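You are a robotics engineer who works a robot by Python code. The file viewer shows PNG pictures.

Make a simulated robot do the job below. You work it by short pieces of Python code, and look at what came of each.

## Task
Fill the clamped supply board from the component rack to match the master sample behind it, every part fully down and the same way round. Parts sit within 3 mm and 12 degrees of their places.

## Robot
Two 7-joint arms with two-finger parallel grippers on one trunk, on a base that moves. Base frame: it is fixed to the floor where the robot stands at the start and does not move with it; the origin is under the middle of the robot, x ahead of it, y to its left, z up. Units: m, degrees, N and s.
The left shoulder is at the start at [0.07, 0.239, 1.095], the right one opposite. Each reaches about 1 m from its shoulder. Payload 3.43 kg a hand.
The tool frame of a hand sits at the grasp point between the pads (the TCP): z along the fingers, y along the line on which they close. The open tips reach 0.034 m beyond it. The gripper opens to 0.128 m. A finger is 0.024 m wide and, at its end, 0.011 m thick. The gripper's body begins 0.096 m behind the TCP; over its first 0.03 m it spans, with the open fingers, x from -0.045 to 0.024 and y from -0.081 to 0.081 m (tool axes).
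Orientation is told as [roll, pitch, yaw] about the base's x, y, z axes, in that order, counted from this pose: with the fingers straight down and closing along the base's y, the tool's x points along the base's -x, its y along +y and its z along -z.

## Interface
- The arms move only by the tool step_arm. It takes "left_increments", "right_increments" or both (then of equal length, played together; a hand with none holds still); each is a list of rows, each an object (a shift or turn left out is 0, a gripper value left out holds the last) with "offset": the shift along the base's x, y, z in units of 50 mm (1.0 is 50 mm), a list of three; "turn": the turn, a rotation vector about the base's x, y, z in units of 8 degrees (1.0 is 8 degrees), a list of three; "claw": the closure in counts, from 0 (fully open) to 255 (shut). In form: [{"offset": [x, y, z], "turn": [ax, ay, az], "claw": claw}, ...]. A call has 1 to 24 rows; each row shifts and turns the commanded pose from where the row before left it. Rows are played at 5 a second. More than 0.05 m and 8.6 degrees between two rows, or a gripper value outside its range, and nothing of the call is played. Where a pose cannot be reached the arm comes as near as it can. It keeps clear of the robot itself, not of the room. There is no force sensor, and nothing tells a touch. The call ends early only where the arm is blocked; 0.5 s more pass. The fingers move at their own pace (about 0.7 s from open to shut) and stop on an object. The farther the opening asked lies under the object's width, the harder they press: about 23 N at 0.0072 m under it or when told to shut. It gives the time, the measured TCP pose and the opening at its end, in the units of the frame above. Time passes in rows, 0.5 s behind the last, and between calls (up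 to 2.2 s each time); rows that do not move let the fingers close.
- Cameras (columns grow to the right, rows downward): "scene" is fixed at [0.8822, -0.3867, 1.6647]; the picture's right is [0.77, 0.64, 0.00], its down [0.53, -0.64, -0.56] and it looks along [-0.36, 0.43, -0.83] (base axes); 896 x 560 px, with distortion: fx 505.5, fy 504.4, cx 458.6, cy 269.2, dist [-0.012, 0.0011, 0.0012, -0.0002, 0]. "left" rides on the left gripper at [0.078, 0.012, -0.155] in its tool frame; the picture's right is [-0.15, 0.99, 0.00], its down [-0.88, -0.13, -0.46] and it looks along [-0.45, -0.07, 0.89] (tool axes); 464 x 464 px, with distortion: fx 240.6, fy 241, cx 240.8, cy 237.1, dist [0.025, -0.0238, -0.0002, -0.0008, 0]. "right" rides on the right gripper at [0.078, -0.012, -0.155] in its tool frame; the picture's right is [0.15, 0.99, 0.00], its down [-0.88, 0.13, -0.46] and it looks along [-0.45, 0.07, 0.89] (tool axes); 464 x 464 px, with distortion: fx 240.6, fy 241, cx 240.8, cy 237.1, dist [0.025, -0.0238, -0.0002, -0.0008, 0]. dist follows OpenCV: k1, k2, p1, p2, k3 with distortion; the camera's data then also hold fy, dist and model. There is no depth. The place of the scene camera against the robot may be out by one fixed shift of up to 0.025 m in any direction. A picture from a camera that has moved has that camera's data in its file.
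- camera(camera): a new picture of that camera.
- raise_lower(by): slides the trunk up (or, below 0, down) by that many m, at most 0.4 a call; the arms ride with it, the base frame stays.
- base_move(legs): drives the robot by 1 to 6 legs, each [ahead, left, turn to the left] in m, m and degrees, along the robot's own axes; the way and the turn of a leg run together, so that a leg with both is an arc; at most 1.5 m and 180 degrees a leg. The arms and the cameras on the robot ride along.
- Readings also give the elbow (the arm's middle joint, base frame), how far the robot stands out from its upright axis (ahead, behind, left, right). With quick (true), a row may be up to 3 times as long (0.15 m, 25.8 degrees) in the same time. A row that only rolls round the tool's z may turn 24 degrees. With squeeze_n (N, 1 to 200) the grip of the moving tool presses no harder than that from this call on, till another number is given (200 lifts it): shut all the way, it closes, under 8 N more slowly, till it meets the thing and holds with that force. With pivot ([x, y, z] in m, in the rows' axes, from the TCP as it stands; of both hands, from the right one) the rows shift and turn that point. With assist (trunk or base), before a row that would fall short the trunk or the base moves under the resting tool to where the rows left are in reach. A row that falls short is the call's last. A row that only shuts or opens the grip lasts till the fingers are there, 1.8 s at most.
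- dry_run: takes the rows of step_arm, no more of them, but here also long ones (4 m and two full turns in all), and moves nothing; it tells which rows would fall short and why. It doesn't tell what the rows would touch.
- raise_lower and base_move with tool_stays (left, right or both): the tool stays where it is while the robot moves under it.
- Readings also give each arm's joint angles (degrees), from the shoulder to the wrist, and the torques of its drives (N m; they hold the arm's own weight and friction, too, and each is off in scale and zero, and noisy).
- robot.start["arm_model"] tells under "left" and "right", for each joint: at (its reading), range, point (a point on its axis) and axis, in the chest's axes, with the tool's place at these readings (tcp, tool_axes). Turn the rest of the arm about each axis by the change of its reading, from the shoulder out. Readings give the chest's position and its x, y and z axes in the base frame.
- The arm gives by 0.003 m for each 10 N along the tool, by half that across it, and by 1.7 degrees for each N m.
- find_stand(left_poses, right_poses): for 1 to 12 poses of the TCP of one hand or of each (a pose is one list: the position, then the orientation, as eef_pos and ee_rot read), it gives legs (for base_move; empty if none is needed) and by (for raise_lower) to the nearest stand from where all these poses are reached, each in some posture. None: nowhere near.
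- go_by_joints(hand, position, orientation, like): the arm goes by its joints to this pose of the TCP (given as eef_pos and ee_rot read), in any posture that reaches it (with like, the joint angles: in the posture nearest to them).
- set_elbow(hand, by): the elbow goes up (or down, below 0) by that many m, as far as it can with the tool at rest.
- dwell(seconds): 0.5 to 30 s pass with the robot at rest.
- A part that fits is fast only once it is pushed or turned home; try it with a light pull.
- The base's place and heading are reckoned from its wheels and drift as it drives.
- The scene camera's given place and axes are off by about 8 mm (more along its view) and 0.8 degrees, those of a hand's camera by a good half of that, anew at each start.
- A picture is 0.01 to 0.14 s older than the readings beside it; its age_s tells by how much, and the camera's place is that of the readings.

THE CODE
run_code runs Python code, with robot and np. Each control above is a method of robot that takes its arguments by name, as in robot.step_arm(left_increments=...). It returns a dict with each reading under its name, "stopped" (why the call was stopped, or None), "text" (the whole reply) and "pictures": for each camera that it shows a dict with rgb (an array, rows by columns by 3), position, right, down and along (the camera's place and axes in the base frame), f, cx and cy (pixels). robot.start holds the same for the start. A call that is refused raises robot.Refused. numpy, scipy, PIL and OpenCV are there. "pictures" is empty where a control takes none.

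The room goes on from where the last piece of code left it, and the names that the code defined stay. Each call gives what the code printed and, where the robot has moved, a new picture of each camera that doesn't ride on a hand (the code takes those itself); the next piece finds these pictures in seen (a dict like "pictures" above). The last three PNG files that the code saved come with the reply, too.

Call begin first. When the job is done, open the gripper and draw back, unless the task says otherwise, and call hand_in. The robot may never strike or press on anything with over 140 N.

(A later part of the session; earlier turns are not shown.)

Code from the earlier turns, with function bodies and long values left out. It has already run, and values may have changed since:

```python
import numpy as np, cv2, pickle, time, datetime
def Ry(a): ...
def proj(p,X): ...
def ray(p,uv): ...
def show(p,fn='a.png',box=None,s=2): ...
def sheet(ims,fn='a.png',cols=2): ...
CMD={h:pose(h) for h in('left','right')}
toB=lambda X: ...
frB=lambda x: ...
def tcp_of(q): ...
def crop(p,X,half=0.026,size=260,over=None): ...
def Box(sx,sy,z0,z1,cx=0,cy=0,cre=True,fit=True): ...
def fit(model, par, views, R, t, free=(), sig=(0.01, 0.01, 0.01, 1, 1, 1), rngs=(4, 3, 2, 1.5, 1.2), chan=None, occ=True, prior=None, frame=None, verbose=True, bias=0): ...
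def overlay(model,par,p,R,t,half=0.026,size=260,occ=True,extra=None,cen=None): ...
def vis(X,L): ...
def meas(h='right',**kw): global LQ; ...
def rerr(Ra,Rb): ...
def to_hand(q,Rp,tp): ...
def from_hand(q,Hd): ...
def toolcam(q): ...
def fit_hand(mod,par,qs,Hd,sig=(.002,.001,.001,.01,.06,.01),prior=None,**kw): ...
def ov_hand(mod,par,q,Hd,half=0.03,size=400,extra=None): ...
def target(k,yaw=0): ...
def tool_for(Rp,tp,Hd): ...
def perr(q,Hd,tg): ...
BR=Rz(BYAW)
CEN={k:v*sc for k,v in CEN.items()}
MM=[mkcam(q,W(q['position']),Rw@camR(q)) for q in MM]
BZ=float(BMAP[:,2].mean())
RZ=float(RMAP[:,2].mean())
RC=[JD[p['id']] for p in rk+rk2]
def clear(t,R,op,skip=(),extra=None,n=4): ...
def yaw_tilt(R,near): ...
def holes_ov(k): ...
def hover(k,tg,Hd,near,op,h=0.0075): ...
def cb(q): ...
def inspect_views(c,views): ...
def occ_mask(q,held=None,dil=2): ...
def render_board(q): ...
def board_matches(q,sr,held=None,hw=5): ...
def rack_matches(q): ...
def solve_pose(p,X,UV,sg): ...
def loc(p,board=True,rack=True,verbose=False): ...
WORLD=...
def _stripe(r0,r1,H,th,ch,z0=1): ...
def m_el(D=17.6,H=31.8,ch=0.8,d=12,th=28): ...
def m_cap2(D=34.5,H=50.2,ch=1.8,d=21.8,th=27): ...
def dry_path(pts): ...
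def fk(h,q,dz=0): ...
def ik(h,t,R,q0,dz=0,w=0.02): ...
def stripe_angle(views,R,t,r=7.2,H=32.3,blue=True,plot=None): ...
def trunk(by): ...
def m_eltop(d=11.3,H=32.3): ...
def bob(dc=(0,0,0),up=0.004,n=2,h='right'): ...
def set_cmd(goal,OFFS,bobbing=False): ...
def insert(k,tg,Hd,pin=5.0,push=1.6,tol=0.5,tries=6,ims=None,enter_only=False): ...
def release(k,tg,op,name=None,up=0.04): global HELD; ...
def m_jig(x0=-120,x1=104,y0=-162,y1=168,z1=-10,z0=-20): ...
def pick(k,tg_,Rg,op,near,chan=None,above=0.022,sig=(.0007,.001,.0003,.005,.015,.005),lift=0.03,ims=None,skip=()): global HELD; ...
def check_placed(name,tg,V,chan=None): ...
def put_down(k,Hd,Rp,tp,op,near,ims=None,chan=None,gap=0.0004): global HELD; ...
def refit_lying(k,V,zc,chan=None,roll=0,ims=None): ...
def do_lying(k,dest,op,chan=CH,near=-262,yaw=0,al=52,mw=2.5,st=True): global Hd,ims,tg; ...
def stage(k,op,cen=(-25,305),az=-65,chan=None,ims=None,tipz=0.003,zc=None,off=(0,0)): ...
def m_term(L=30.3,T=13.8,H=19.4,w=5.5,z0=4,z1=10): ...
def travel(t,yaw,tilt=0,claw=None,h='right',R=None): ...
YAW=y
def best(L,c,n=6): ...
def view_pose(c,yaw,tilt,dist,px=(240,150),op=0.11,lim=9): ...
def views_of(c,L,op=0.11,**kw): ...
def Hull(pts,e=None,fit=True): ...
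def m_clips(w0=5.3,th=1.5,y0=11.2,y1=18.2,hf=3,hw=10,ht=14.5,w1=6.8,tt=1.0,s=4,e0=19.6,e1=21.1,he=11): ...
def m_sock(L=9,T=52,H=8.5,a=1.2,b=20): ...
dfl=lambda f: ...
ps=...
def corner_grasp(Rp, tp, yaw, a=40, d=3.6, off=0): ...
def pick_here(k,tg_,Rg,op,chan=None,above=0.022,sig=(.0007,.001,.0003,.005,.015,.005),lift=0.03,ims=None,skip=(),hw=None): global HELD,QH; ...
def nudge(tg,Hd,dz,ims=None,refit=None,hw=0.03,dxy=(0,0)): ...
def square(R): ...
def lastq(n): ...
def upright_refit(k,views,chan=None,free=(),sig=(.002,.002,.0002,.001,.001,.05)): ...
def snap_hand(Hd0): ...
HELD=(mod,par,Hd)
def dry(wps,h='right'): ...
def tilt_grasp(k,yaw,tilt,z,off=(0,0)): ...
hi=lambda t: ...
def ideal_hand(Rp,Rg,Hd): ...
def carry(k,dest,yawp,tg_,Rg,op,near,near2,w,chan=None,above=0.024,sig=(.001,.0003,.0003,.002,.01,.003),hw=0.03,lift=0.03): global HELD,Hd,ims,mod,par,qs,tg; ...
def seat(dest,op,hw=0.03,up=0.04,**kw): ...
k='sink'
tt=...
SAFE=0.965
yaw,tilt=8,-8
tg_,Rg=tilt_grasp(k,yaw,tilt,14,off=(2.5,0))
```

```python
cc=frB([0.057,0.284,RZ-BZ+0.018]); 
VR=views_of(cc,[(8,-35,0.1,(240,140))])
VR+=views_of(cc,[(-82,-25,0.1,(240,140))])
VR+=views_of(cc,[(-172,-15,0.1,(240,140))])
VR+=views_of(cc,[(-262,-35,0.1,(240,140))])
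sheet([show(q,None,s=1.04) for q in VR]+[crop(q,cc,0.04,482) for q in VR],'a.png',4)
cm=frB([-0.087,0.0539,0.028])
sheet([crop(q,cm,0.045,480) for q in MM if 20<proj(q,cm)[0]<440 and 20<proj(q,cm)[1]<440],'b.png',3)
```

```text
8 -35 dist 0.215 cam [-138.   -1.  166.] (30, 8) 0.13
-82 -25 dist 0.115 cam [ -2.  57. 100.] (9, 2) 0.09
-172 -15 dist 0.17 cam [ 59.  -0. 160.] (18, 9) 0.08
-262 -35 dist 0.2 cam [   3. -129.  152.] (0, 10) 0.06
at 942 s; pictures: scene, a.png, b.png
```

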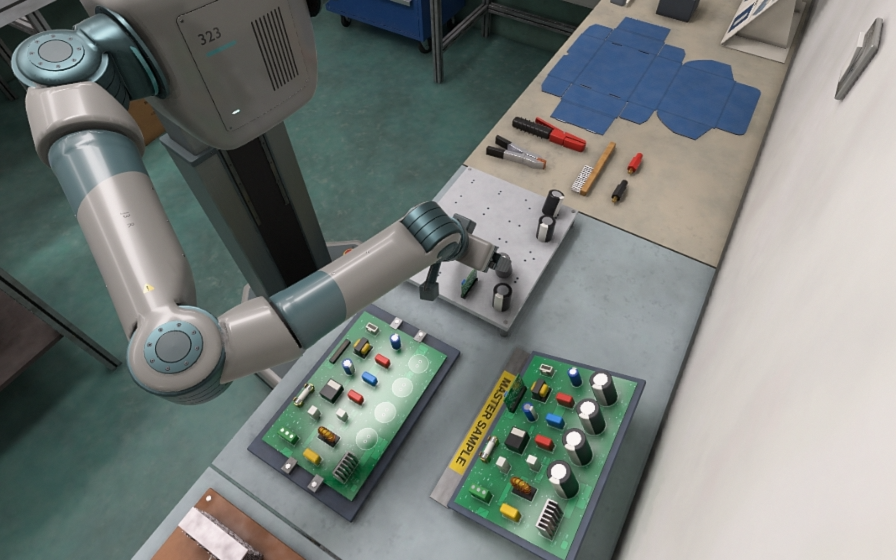

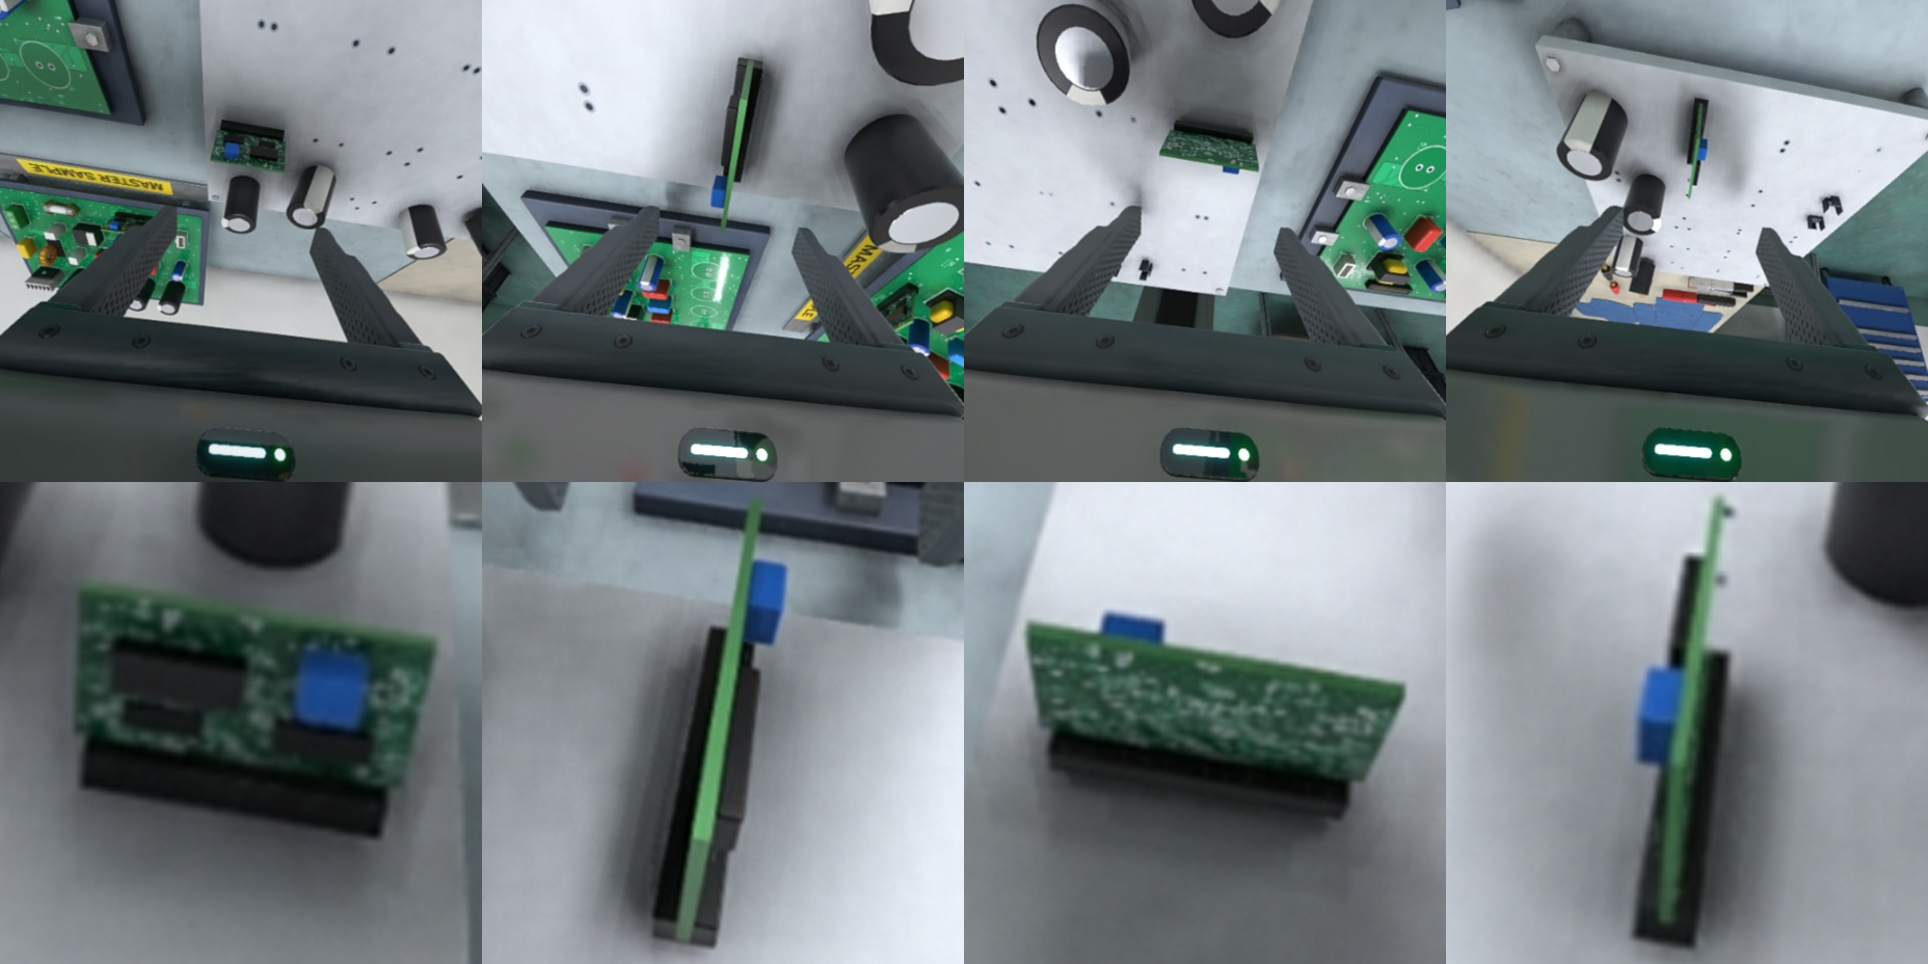

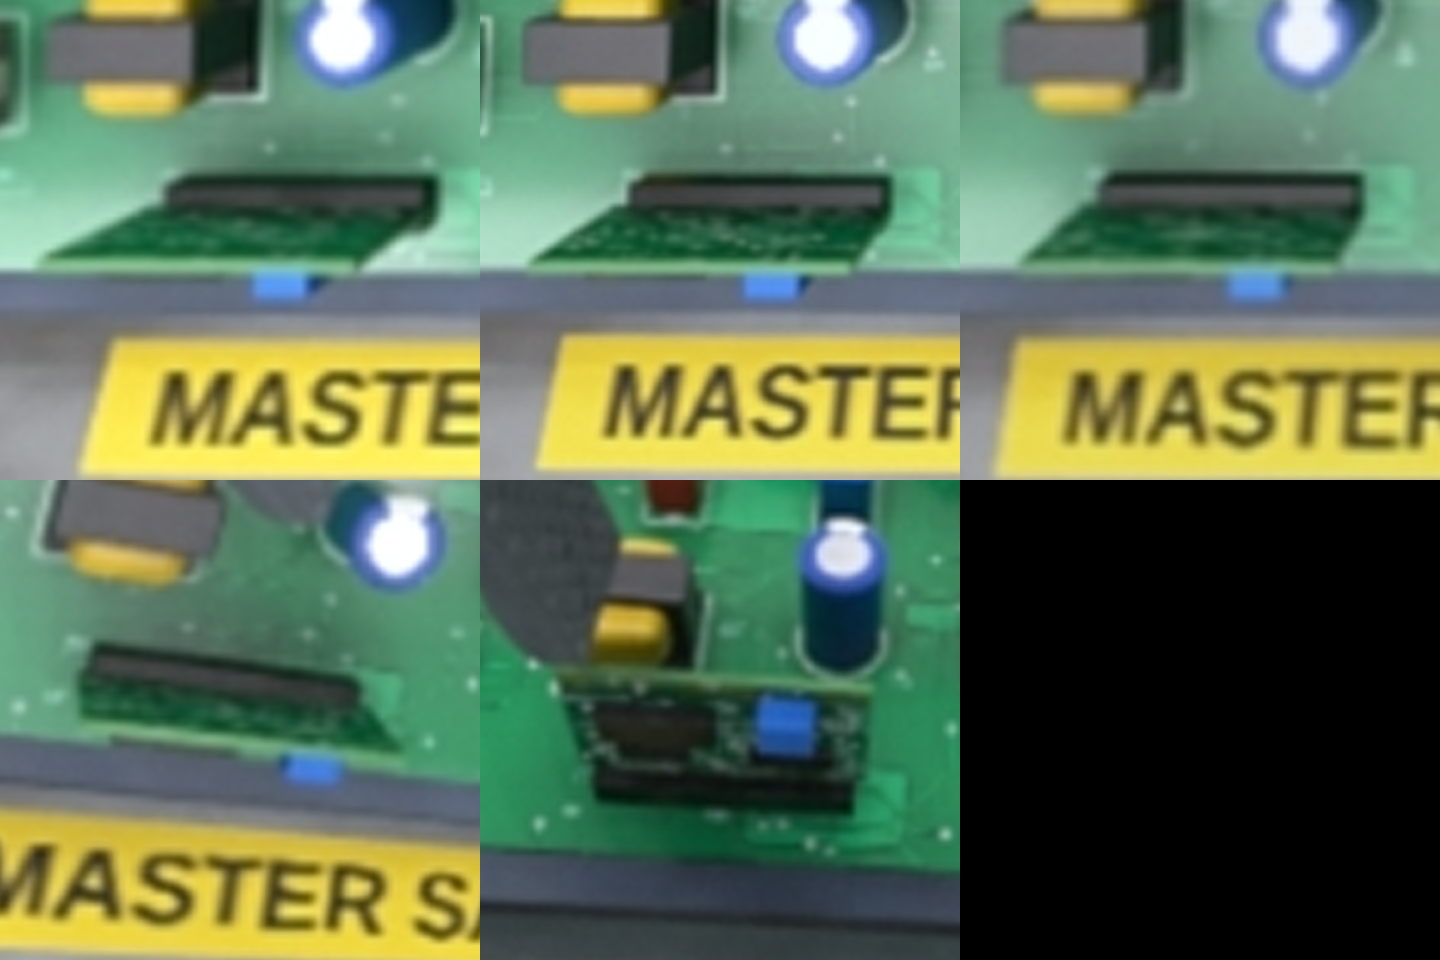

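```python
src='''
def m_card(th=1.8,L=56,z0=9,z1=42,py=-12,pz=30,ps=9.5,pd=5,cy=11,cz=28,cl=22,ch=9,cd=3,tong=0):
    out=[Box(th,L,z0,z1),Box(pd,ps,pz-ps/2,pz+ps/2,-th/2-pd/2,py),Box(cd,cl,cz-ch/2,cz+ch/2,-th/2-cd/2,cy)]
    if tong: out.append(Box(th,40,z0-tong,z0,fit=False))
    return out
def m_cardsock(SL=9.3,ST_=51.5,SH=8.8,**kw): return m_card(**kw)+[Box(SL,ST_,0,SH)]
'''
open('lib21.py','a').write(src); exec(src)
t0=frB([0.058,0.284,RZ-BZ]); R0_=BR.copy()
# triangulate a few corners by hand from the crops
def crop2px(p,X,half,size,uv):
    c=proj(p,X); d=(X-p['position'])@p['along']; h=half*p['f']/d
    return c-(np.array(uv)-size/2)*2*h/size
def T(*obs):
    A=0;b=0
    for i,uv in obs:
        p=VR[i]; r=ray(p,crop2px(p,cc,0.04,482,(uv[0]-482*i,uv[1]-482)))[0]; M=np.eye(3)-np.outer(r,r); A=A+M; b=b+M@p['position']
    return (BR.T@(np.linalg.solve(A,b)-t0)*1e3).round(1)
print('top left',T((0,(81,584)),(1,(703,838)),(2,(1404,688)),(3,(1719,497))))
print('top right',T((0,(436,640)),(1,(756,497)),(2,(1028,625))))
print('bottom left',T((0,(77,735)),(2,(1365,780))))
print('bottom right',T((0,(403,788)),(2,(1040,724))))
print('pot top',T((0,(368,655)),(1,(786,564)),(2,(1103,614))),T((0,(300,648)),(2,(1164,620))))
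print('block',T((0,(82,785)),(1,(717,945))),T((2,(1345,817)),(1,(655,935))))
```

```text
top left [-1.3 27.7 43.2]
top right [ -1.2 -27.9  43.7]
bottom left [-0.  28.   7.2]
bottom right [  0.1 -28.4   7.7]
pot top [ -6.3 -17.2  41.5] [-6.  -7.8 42.4]
block [-4.9 25.4  1.2] [ 4.6 25.9  1.8]
at 942 s; pictures: none, as the robot has not moved
```

```python
def m_cardsock(SL=9.3,ST_=51.5,SH=8.8,S0=0,th=1.8,L=56,z0=7.5,z1=43.4,py=-12.5,pz=36,ps=9.5,pd=5,cy=11,cz=32,cl=22,ch=9,cd=3): return m_card(th,L,z0,z1,py,pz,ps,pd,cy,cz,cl,ch,cd)+[Box(SL,ST_,S0,SH)]
pk=dfl(m_cardsock); Vk=VR+vis(cc,RC)[:4]
Rk,tk=BR@Ry(-1.8),t0.copy()
Rk,tk,pk=fit(m_cardsock,pk,Vk,Rk,tk,free=tuple(k for k in pk),sig=(.002,.002,1e-5,.01,.05,.05),rngs=(3,2.5,2,1.5,1.2),frame=BR); print(toB(tk)*1e3,BR.T@rerr(Rk,BR))
Mv=[q for q in MM if 20<proj(q,cm)[0]<440 and 20<proj(q,cm)[1]<300]
pm={**pk,'SH':8.8,'S0':0,'SL':9.37,'ST_':51.45}
tm=frB([-0.08702,0.05387,0])
ims=[overlay(m_cardsock,pk,q,Rk,tk,0.04,480) for q in VR]+[overlay(m_cardsock,pm,q,BR,tm,0.045,480) for q in Mv[-4:]]
sheet(ims,'a.png',4)
```

```text
fit n 2877 good 2662 med px 0.18 sd mm [0.02 0.04 0.01] deg [0.1 0.  0. ] {'SL': 9.6, 'ST_': 51.61, 'SH': 8.44, 'S0': 0.11, 'th': 2.19, 'L': 55.84, 'z0': 8.8, 'z1': 42.82, 'py': -12.99, 'pz': 33.79, 'ps': 9.62, 'pd': 5.62, 'cy': 10.91, 'cz': 29.55, 'cl': 21.3, 'ch': 10.79, 'cd': 3.74}
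[ 58.3876 283.9061  26.0822] [-0.0061 -2.0912  0.0084]
at 942 s; pictures: a.png
```

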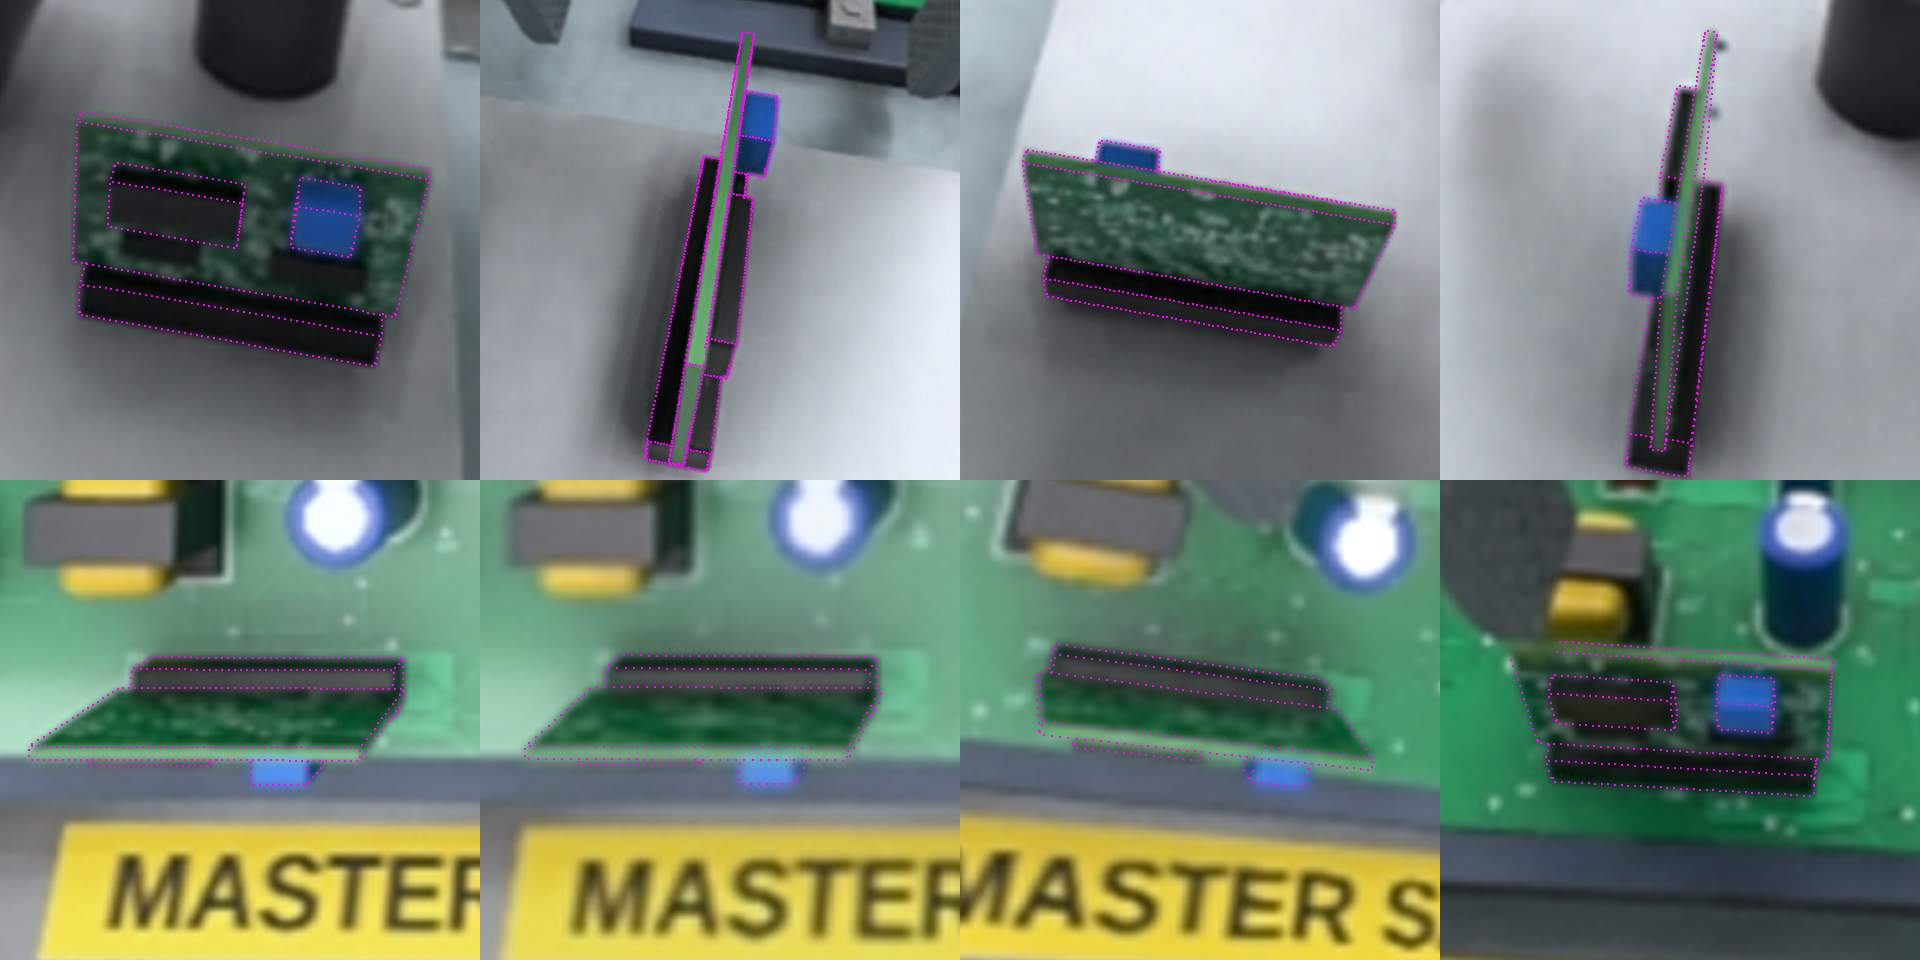

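```python
pcard={k:float(pk[k]) for k in('th','L','z0','z1','py','pz','ps','pd','cy','cz','cl','ch','cd')}
Rk2,tk2,_=fit(m_card,pcard,Vk,Rk,tk,sig=(.002,.002,1e-4,.01,.05,.05),rngs=(1.5,1.2),frame=BR); print(toB(tk2)*1e3,BR.T@rerr(Rk2,BR))
Rm_,tm_,_=fit(m_card,pcard,Mv,BR,tm,sig=(.002,.002,.002,.01,.05,.05),rngs=(2,1.5,1.2),frame=BR); print('master',toB(tm_)*1e3,BR.T@rerr(Rm_,BR))
WORLD['card']=(m_card,{**pcard,'tong':7},Rk2,tk2); WORLD['rsock']=(m_sock,ps,BR.copy(),frB([0.058,0.2839,RZ-BZ])); CEN['card']=np.array([-0.08702,0.05387,0.0])
k='card'
for yaw,tilt in[(8,-10)]:
    tg_,Rg=tilt_grasp(k,yaw,tilt,16,off=(2.8,0)); Hx=(Rg.T@WORLD[k][2],Rg.T@(WORLD[k][3]-tg_)); tt,Rt=tool_for(*target(k,0),Hx)
    print(Hx[1]*1e3,yaw_tilt(Rt,8),clear(tg_,Rg,0.065),clear(tt,Rt,0.065))
    print(dry([(hi(CMD['right'][0]),*yaw_tilt(CMD['right'][1],YAW)),(hi(tg_),yaw,0),(hi(tg_),yaw,tilt),(tg_,yaw,tilt),(hi(tg_),yaw,tilt),(hi(tt),yaw,tilt),(tt,yaw,tilt)]))
```

```text
fit n 2113 good 1974 med px 0.22 sd mm [0.03 0.06 0.03] deg [0.1 0.  0. ] {}
[ 58.4398 283.8732  26.079 ] [-0.0378 -2.1765 -0.0241]
fit n 899 good 853 med px 0.16 sd mm [0.07 0.11 0.08] deg [0.2 0.1 0.1] {}
master [-87.3686  53.8133  -0.1237] [-0.0784  0.3888 -0.011 ]
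[ 3.2404 -0.3154 49.6729] (np.float64(8.023401298796879), np.float64(-7.823488452000763)) [(4.6, 'card'), (6.8, 'rsock'), (13.9, 'rack'), (15.2, 'capC')] [(6.8, 'socket'), (7.9, 'trafo'), (11.8, 'relay'), (14.3, 'board')]
OK
at 942 s; pictures: scene
```

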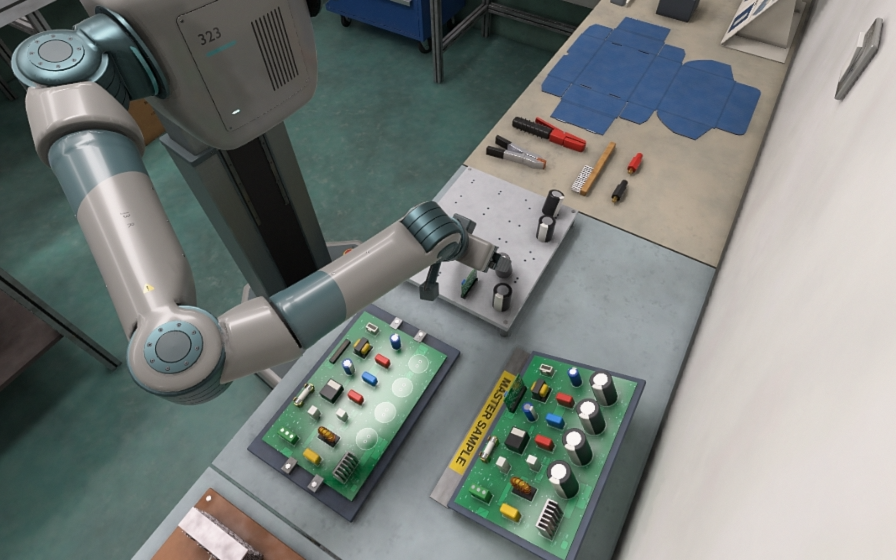

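```python
ims=[]; Rp=WORLD[k][2]; Hd=pick(k,tg_,Rg,0.065,8,ims=ims,above=0.033,sig=(.0007,.0005,.0003,.003,.03,.02)); mod,par=HELD[:2]; qs=lastq(2)
cen=lambda q,Hd,z=0.02: from_hand(q,Hd)[1]+from_hand(q,Hd)[0][:,2]*z
sheet([ov_hand(mod,par,qs[0],Hd,0.04,640),ov_hand(mod,par,qs[1],Hd,0.04,640),crop(qs[1],cen(qs[1],Hd),0.04,640)],'a.png',3)
```

```text
clear [(4.6, 'card'), (6.8, 'rsock'), (13.9, 'rack'), (15.2, 'capC')]
[91.4, 11.1, -98.6, 106.4, -101.0, 81.2, -91.6]
servo 2 err mm [0.32 0.14 0.19] deg [-0.05  0.25 -0.04] (46, 13) 0.08
servo 2 err mm [ 0.83 -0.52 -0.27] deg [-0.03  0.27 -0.04] (38, 9) 0.08
servo 1 err mm [-0.35  0.44 -0.41] deg [-0.04  0.25 -0.04] (37, 10) 0.08
closed on 0.055
holding 0.055
fit n 540 good 495 med px 0.30 sd mm [0.13 0.1  0.28] deg [0.2 0.2 0.2] {}
  in hand: moved mm [ 0.12 -0.31  0.08] deg [-0.   0.7  0.1]  t [ 4.2  -0.14 49.93]
at 961 s; pictures: scene, a.png
```

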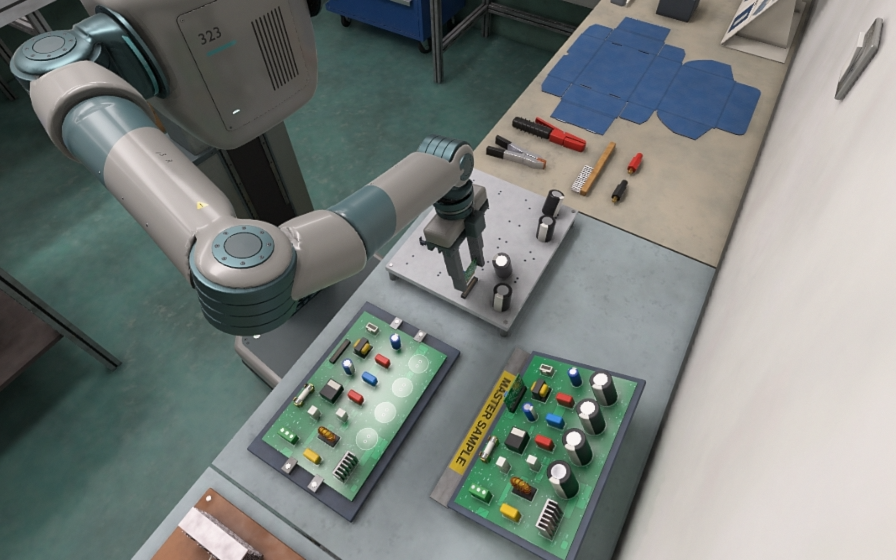

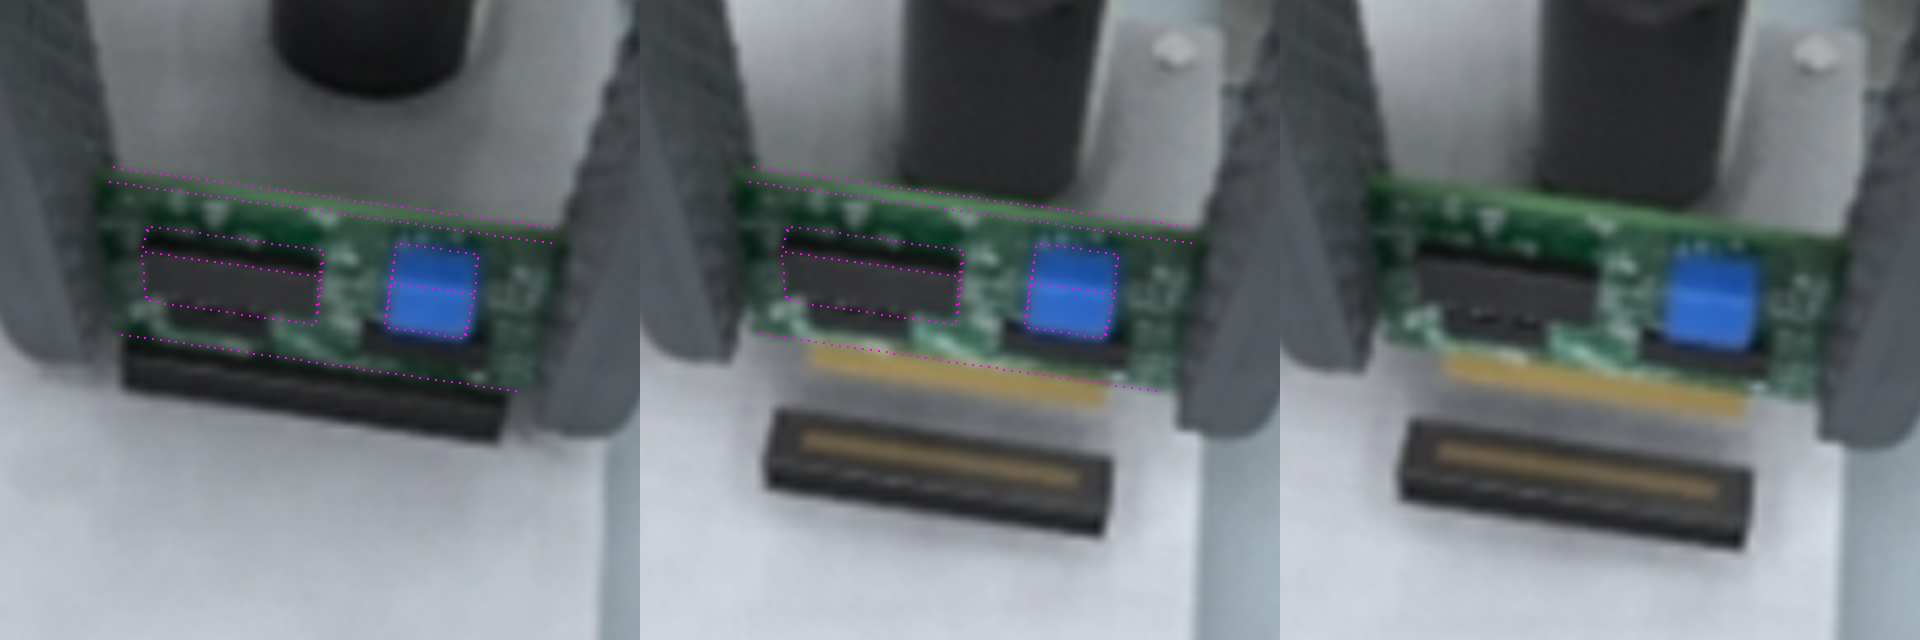

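```python
def m_card3(th=2.19,L=55.84,z0=8.8,z1=42.82,py=-13,pz=33.8,ps=9.6,pd=5.6,cy=10.9,cz=29.5,cl=21.3,ch=10.8,cd=3.7,tong=6.5,tw=40,tt=1.8):
    return m_card(th,L,z0,z1,py,pz,ps,pd,cy,cz,cl,ch,cd)+[Box(tt,tw,z0-tong,z0)]
par={**pcard,'tong':6.5,'tw':40,'tt':1.8}; mod=m_card3; HELD=(mod,par,Hd)
tg=target('card',0); q=hover('card',tg,Hd,8,0.056); qs.append(q)
R_,t_,par=fit(mod,par,[toolcam(x) for x in qs[1:]],*Hd,free=('tong','tw'),sig=(.0005,.0005,.0002,.003,.015,.01),rngs=(2.5,1.5,1.2)); print((t_-Hd[1])*1e3,rerr(R_,Hd[0]))
Hd=(R_,t_); HELD=(mod,par,Hd); print(perr(q,Hd,tg))
Rs2,ts2,_=fit(m_sock,ps,[qs[1]],*WORLD['rsock'][2:],sig=(.002,.002,1e-5,1e-4,1e-4,1e-2),rngs=(2,1.5,1.2),frame=BR); print('rack holder',toB(ts2)*1e3)
Rs3,ts3,_=fit(m_sock,ps,[q],*WORLD['socket'][2:],sig=(.002,.002,1e-5,1e-4,1e-4,1e-2),rngs=(2,1.5,1.2),frame=BR); print('socket in this view',toB(ts3)*1e3)
sheet([ov_hand(mod,par,q,Hd,0.04,640),overlay(m_sock,ps,q,*WORLD['socket'][2:],0.04,640),crop(q,cen(q,Hd,0.01),0.04,640)],'a.png',3)
```

```text
yaw,tilt 8.2 -8.9
clear [(5.7, 'socket'), (7.4, 'trafo'), (14.5, 'board'), (15.0, 'relay')]
[93.8, 47.9, -105.0, 141.3, -106.9, 79.9, -93.3]
servo 1 err mm [-0.34 -0.26 -0.59] deg [-0.24  0.12  0.13] (26, 0) 0.06
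fit n 682 good 628 med px 0.22 sd mm [0.1  0.08 0.19] deg [0.1 0.1 0.1] {'tong': 11.46, 'tw': 41.27}
[-2.1161  0.0654 -0.1247] [-0.0445 -3.1606 -0.2328]
(array([ 2.5811,  0.4622, 19.0567]), array([ 0.2372, -3.3163,  0.0984]))
fit n 188 good 186 med px 0.13 sd mm [0.05 0.11 0.01] deg [0.  0.  0.2] {}
rack holder [ 58.113  283.8713  26.0822]
fit n 193 good 168 med px 0.19 sd mm [0.06 0.11 0.01] deg [0.  0.  0.2] {}
socket in this view [-86.9538  53.8708  -0.    ]
at 967 s; pictures: scene, a.png
```

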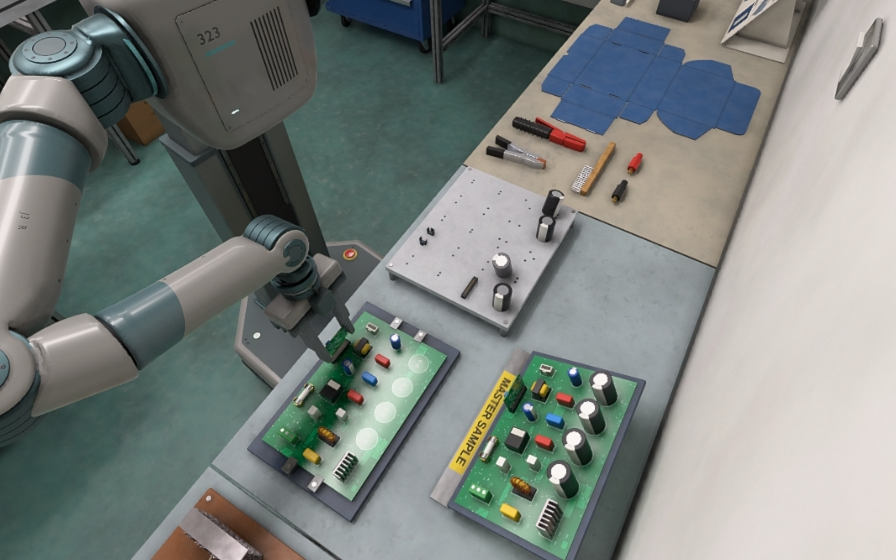

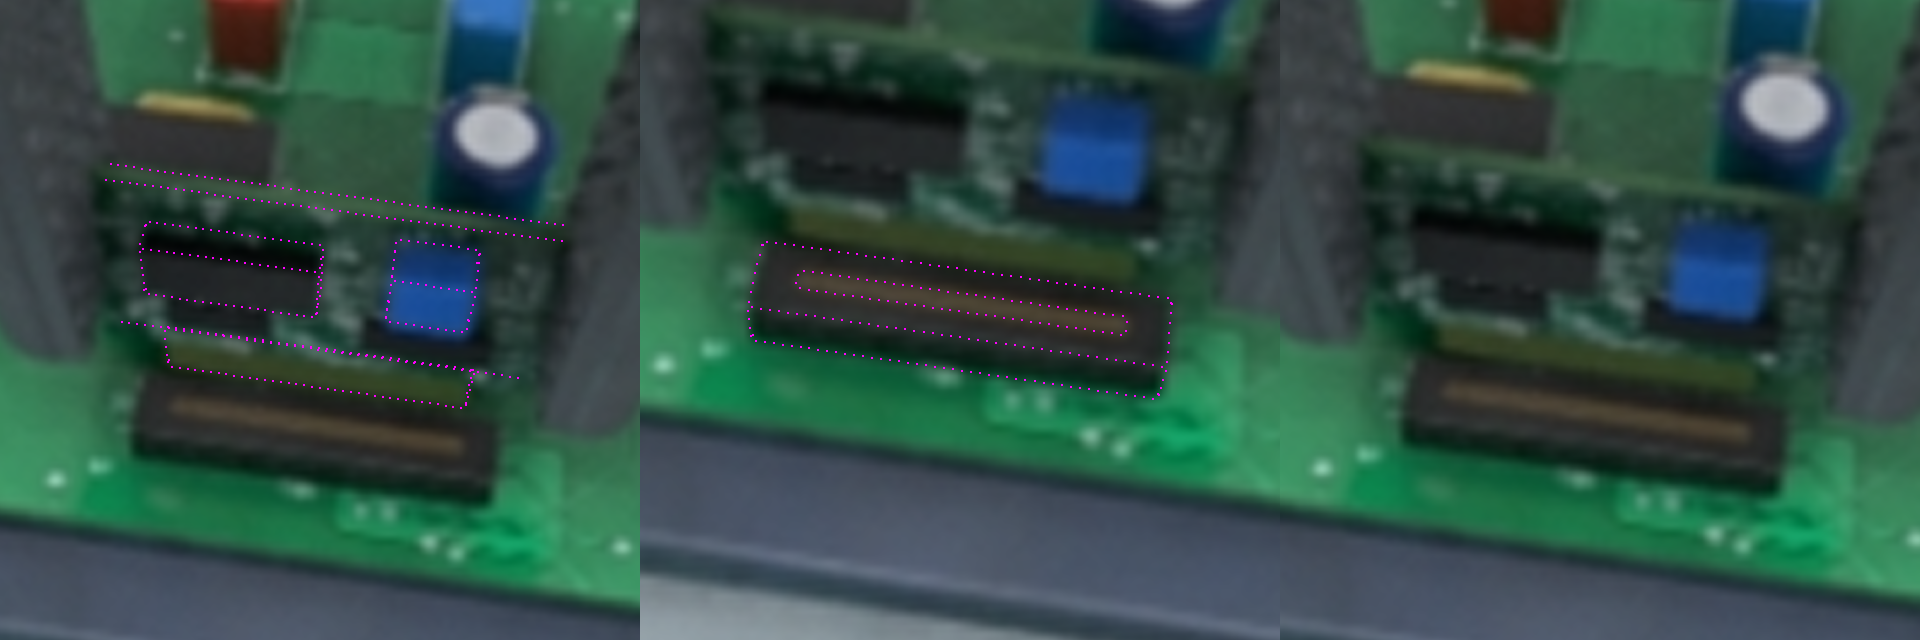

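```python
Hd0=to_hand(qs[0],Rk2,tk2); print(Hd0[1]*1e3)
for i,x in enumerate(qs):
    fit_hand(m_card,pcard,[x],Hd0,sig=(.0007,.0005,.0002,.003,.02,.02),rngs=(1.5,1.2,1))
Hd=fit_hand(m_card,pcard,qs[:2],Hd0,sig=(.0007,.0005,.0002,.003,.02,.02),rngs=(1.5,1.2,1))
# intensity profiles down the card's front face, in card coordinates
def prof(x,Hd,xoff=-1.0,ys=np.linspace(-15,15,31),zs=np.arange(-6,14,0.1)):
    Rp,tp=from_hand(x,Hd); P=np.array([[xoff,y,z] for z in zs for y in ys])*1e-3@Rp.T+tp; uv=proj(x,P).astype(np.float32).reshape(len(zs),len(ys),2)
    return zs,cv2.remap(x['rgb'].astype(np.float32),uv[...,0],uv[...,1],cv2.INTER_CUBIC).mean(1)
for x in qs[1:]:
    zs,c=prof(x,Hd); s=(c[:,0]+c[:,1])/2-c[:,2]; print([(round(z,1),int(v),int(r)) for z,v,r in zip(zs[::7],s[::7],c[::7,0])])
# has the card moved in the hand?
pc_=proj(qs[1],cen(qs[1],Hd,0.027)).round().astype(int); 
def patch(x): 
    g=x['rgb'].astype(np.float32)[pc_[1]-9:pc_[1]+10,pc_[0]-26:pc_[0]+27].mean(2); return (g-g.mean())/g.std()
for x in qs:
    W=np.eye(2,3,dtype=np.float32); cc_,W=cv2.findTransformECC(patch(qs[0]),patch(x),W,cv2.MOTION_TRANSLATION,(3,50,1e-5),None,1); print(round(cc_,3),W[:,2])
```

```text
[ 4.0819  0.1721 49.8495]
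fit n 271 good 248 med px 0.28 sd mm [0.14 0.12 0.2 ] deg [0.2 0.2 0.2] {}
  in hand: moved mm [ 0.21 -0.31  0.02] deg [-0.   0.8  0.2]  t [ 4.3  -0.14 49.87]
fit n 270 good 248 med px 0.30 sd mm [0.14 0.11 0.2 ] deg [0.2 0.2 0.2] {}
  in hand: moved mm [ 0.04 -0.3   0.02] deg [-0.   0.6  0. ]  t [ 4.12 -0.13 49.87]
fit n 269 good 248 med px 0.17 sd mm [0.16 0.12 0.19] deg [0.2 0.2 0.2] {}
  in hand: moved mm [ 0.18 -0.29 -0.01] deg [-0.   0.7 -0.2]  t [ 4.26 -0.12 49.84]
fit n 542 good 500 med px 0.30 sd mm [0.11 0.1  0.19] deg [0.2 0.2 0.2] {}
  in hand: moved mm [ 0.13 -0.31  0.04] deg [-0.   0.7  0.1]  t [ 4.21 -0.14 49.89]
[(np.float64(-6.0), -6, 100), (np.float64(-5.3), -6, 100), (np.float64(-4.6), -6, 100), (np.float64(-3.9), -6, 101), (np.float64(-3.2), -5, 102), (np.float64(-2.5), -4, 104), (np.float64(-1.8), -2, 107), (np.float64(-1.1), 0, 111), (np.float64(-0.4), 4, 116), (np.float64(0.3), 10, 122), (np.float64(1.0), 18, 129), (np.float64(1.7), 26, 136), (np.float64(2.4), 35, 143), (np.float64(3.1), 43, 149), (np.float64(3.8), 50, 153), (np.float64(4.5), 55, 154), (np.float64(5.2), 58, 154), (np.float64(5.9), 58, 153), (np.float64(6.6), 54, 151), (np.float64(7.3), 49, 147), (np.float64(8.0), 41, 142), (np.float64(8.7), 32, 135), (np.float64(9.4), 23, 126), (np.float64(10.1), 14, 116), (np.float64(10.8), 7, 105), (np.float64(11.5), 2, 94), (np.float64(12.2), -1, 83), (np.float64(12.9), -3, 74), (np.float64(13.6), -4, 67)]
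[(np.float64(-6.0), 12, 55), (np.float64(-5.3), 9, 47), (np.float64(-4.6), 6, 40), (np.float64(-3.9), 4, 35), (np.float64(-3.2), 2, 32), (np.float64(-2.5), 1, 31), (np.float64(-1.8), 1, 30), (np.float64(-1.1), 2, 30), (np.float64(-0.4), 4, 30), (np.float64(0.3), 6, 30), (np.float64(1.0), 9, 33), (np.float64(1.7), 12, 38), (np.float64(2.4), 15, 43), (np.float64(3.1), 18, 47), (np.float64(3.8), 20, 50), (np.float64(4.5), 21, 51), (np.float64(5.2), 22, 51), (np.float64(5.9), 21, 51), (np.float64(6.6), 19, 50), (np.float64(7.3), 16, 51), (np.float64(8.0), 13, 52), (np.float64(8.7), 9, 55), (np.float64(9.4), 5, 57), (np.float64(10.1), 1, 57), (np.float64(10.8), -1, 54), (np.float64(11.5), -3, 49), (np.float64(12.2), -4, 44), (np.float64(12.9), -5, 38), (np.float64(13.6), -5, 35)]
1.0 [0. 0.]
0.964 [-0.0749  0.143 ]
0.964 [-0.0018 -0.1258]
at 967 s; pictures: none, as the robot has not moved
```

```python
par={**pcard,'tong':7.2,'tw':40.5,'tt':1.8}; Hd=(Hd[0],np.array([0.00417,-0.00025,0.04987])); HELD=(mod,par,Hd)
ims=[]; ok=insert('card',tg,Hd,pin=7.2,ims=ims,tol=0.3,tries=8,enter_only=True); print(ok)
q=LQ; sheet(ims+[crop(q,cen(q,Hd,0.01),0.03,380)],'a.png',5)
```

```text
above err [ 0.28 -0.1   9.44] deg [ 0.2 -0.2 -0.1] lag [ 0.1 -0.3  0.5] 21 tq [17.29, 5.15, 5.82, 4.49]
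enter err [0.35 0.06 5.53] deg [ 0.1 -0.3 -0.2] lag [ 0.1 -0.   0.5] 15 tq [15.49, 4.09, 4.85, 4.52]
True
at 980 s; pictures: scene, a.png
```

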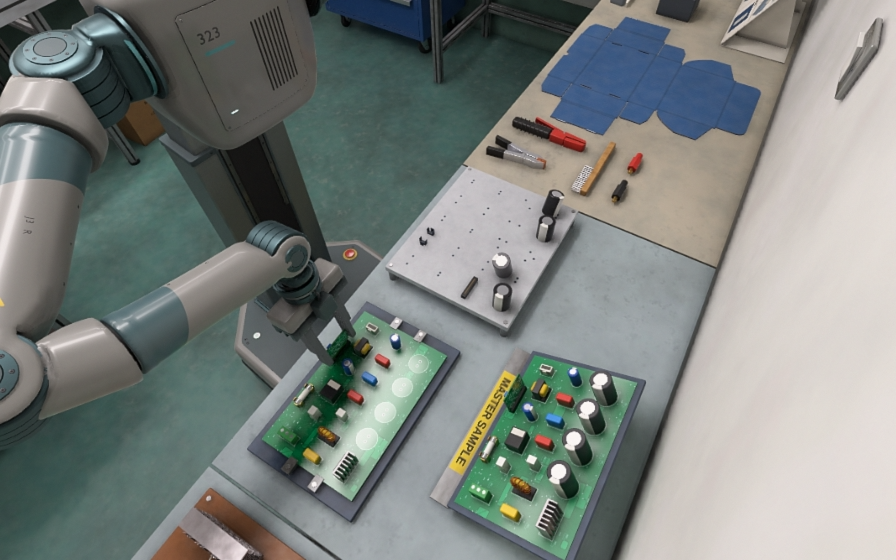

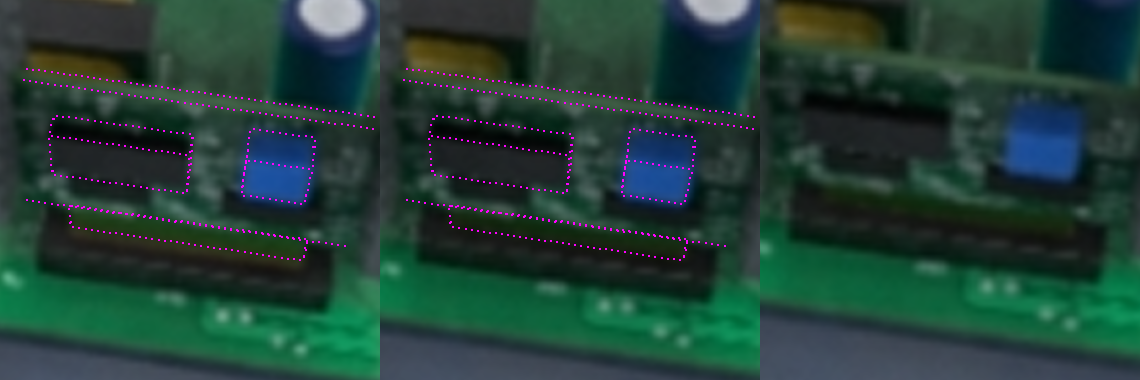

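```python
ims=[]
for i in range(6):
    q,e=nudge(tg,Hd,-1.8,ims,hw=0.036)
    lag=(tcp_of(q)[0]-CMD['right'][0])[2]*1e3
    W=np.eye(2,3,dtype=np.float32); cc_,W=cv2.findTransformECC(patch(qs[2]),patch(q),W,cv2.MOTION_TRANSLATION,(3,50,1e-5),None,1); print('   slip px',round(cc_,3),W[:,2].round(2),q['nfeat'])
    if e[2]<0.3 or lag>6 or abs(W[1,2])>1.2: break
sheet(ims,'a.png',5)
```

```text
dz -1.8 err [0.46 0.12 4.65] deg [ 0.2 -0.4 -0.1] t-cmd [2.2 0.8 3.8] open 0.055 tq [14.69, 4.85, 3.58, 3.41, 0.53, 0.49, -0.2]
   slip px 0.984 [-0.01 -0.04] (16, 0)
dz -1.8 err [0.34 0.27 3.35] deg [ 0.1 -0.5 -0.2] t-cmd [2.  1.  4.3] open 0.055 tq [13.45, 3.8, 2.65, 3.78, 0.97, 0.17, -0.2]
   slip px 0.981 [ 0.02 -0.08] (13, 0)
dz -1.8 err [0.24 0.3  2.91] deg [ 0.1 -0.7 -0.2] t-cmd [1.7 1.  5.7] open 0.055 tq [12.56, 3.49, 2.05, 3.1, 1.0, -0.01, -0.15]
   slip px 0.978 [-0.01 -0.07] (15, 0)
dz -1.8 err [0.33 0.45 0.38] deg [ 0.2 -0.2 -0.2] t-cmd [2.3 1.1 5. ] open 0.055 tq [14.46, 3.72, 4.01, 2.97, 0.4, 0.12, -0.21]
   slip px 0.977 [ 0.02 -0.09] (12, 0)
dz -1.8 err [ 0.33  0.32 -0.29] deg [ 0.  -0.2 -0.2] t-cmd [2.3 1.1 6.1] open 0.055 tq [14.81, 3.56, 3.08, 2.33, 0.11, -0.07, -0.2]
   slip px 0.975 [-0.   -0.08] (13, 0)
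at 983 s; pictures: scene, a.png
```

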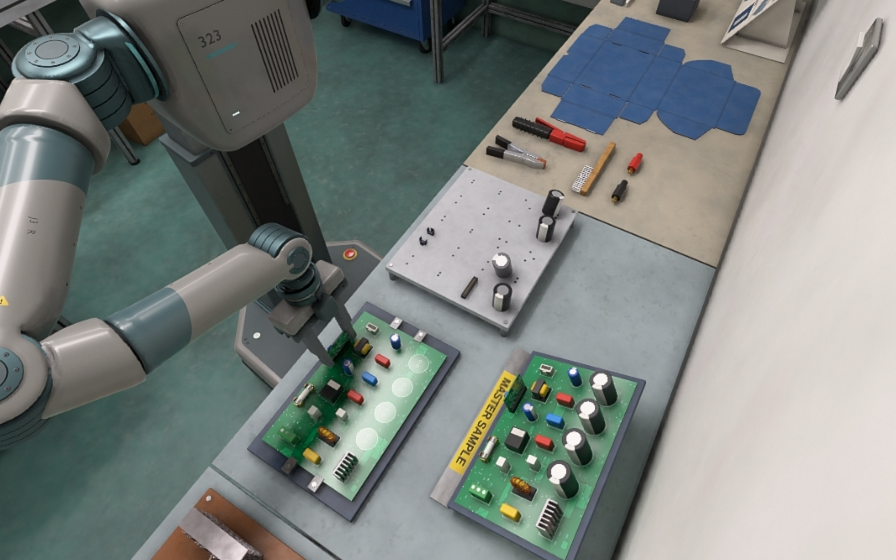

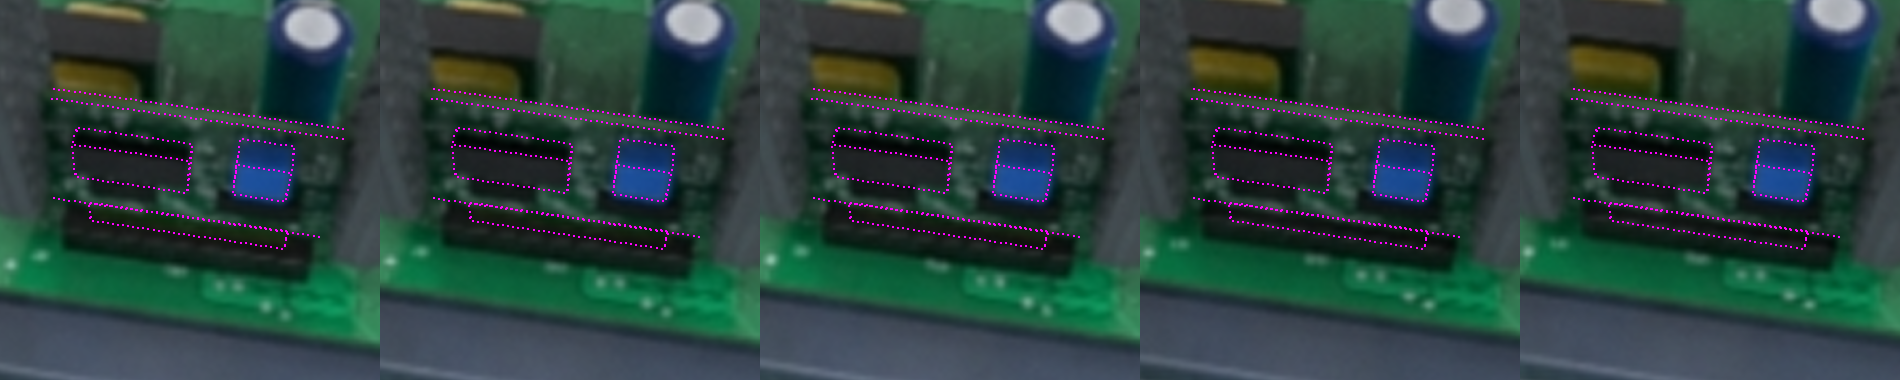

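```python
for i in range(2):
    q,e=nudge(tg,Hd,-1.5,None)
    W=np.eye(2,3,dtype=np.float32); cc_,W=cv2.findTransformECC(patch(qs[2]),patch(q),W,cv2.MOTION_TRANSLATION,(3,50,1e-5),None,1); print('   slip px',round(cc_,3),W[:,2].round(2),q['nfeat'])
    if abs(W[1,2])>1.2: break
```

```text
right at [ 0.4307 -0.1969  0.8501] [-0. -9.  8.] err mm [1.6 0.9 8. ] deg [-0.06  0.09  0.16] open 0.055
dz -1.5 err [ 0.35  0.33 -0.31] deg [ 0.  -0.2 -0.2] t-cmd [2.4 1.1 7.6] open 0.055 tq [12.96, 3.88, 2.88, 1.97, -0.06, -0.19, -0.28]
   slip px 0.972 [ 0.02 -0.07] (14, 0)
right at [ 0.4307 -0.1969  0.85  ] [-0.  -9.1  8.1] err mm [1.6 0.9 9.4] deg [-0.05 -0.01  0.26] open 0.055
dz -1.5 err [ 0.3   0.31 -0.28] deg [ 0.1 -0.2 -0.2] t-cmd [2.2 1.1 9.1] open 0.055 tq [12.4, 4.25, 2.48, 1.34, 0.08, -0.25, -0.3]
   slip px 0.972 [ 0.02 -0.07] (14, 0)
at 984 s; pictures: scene
```

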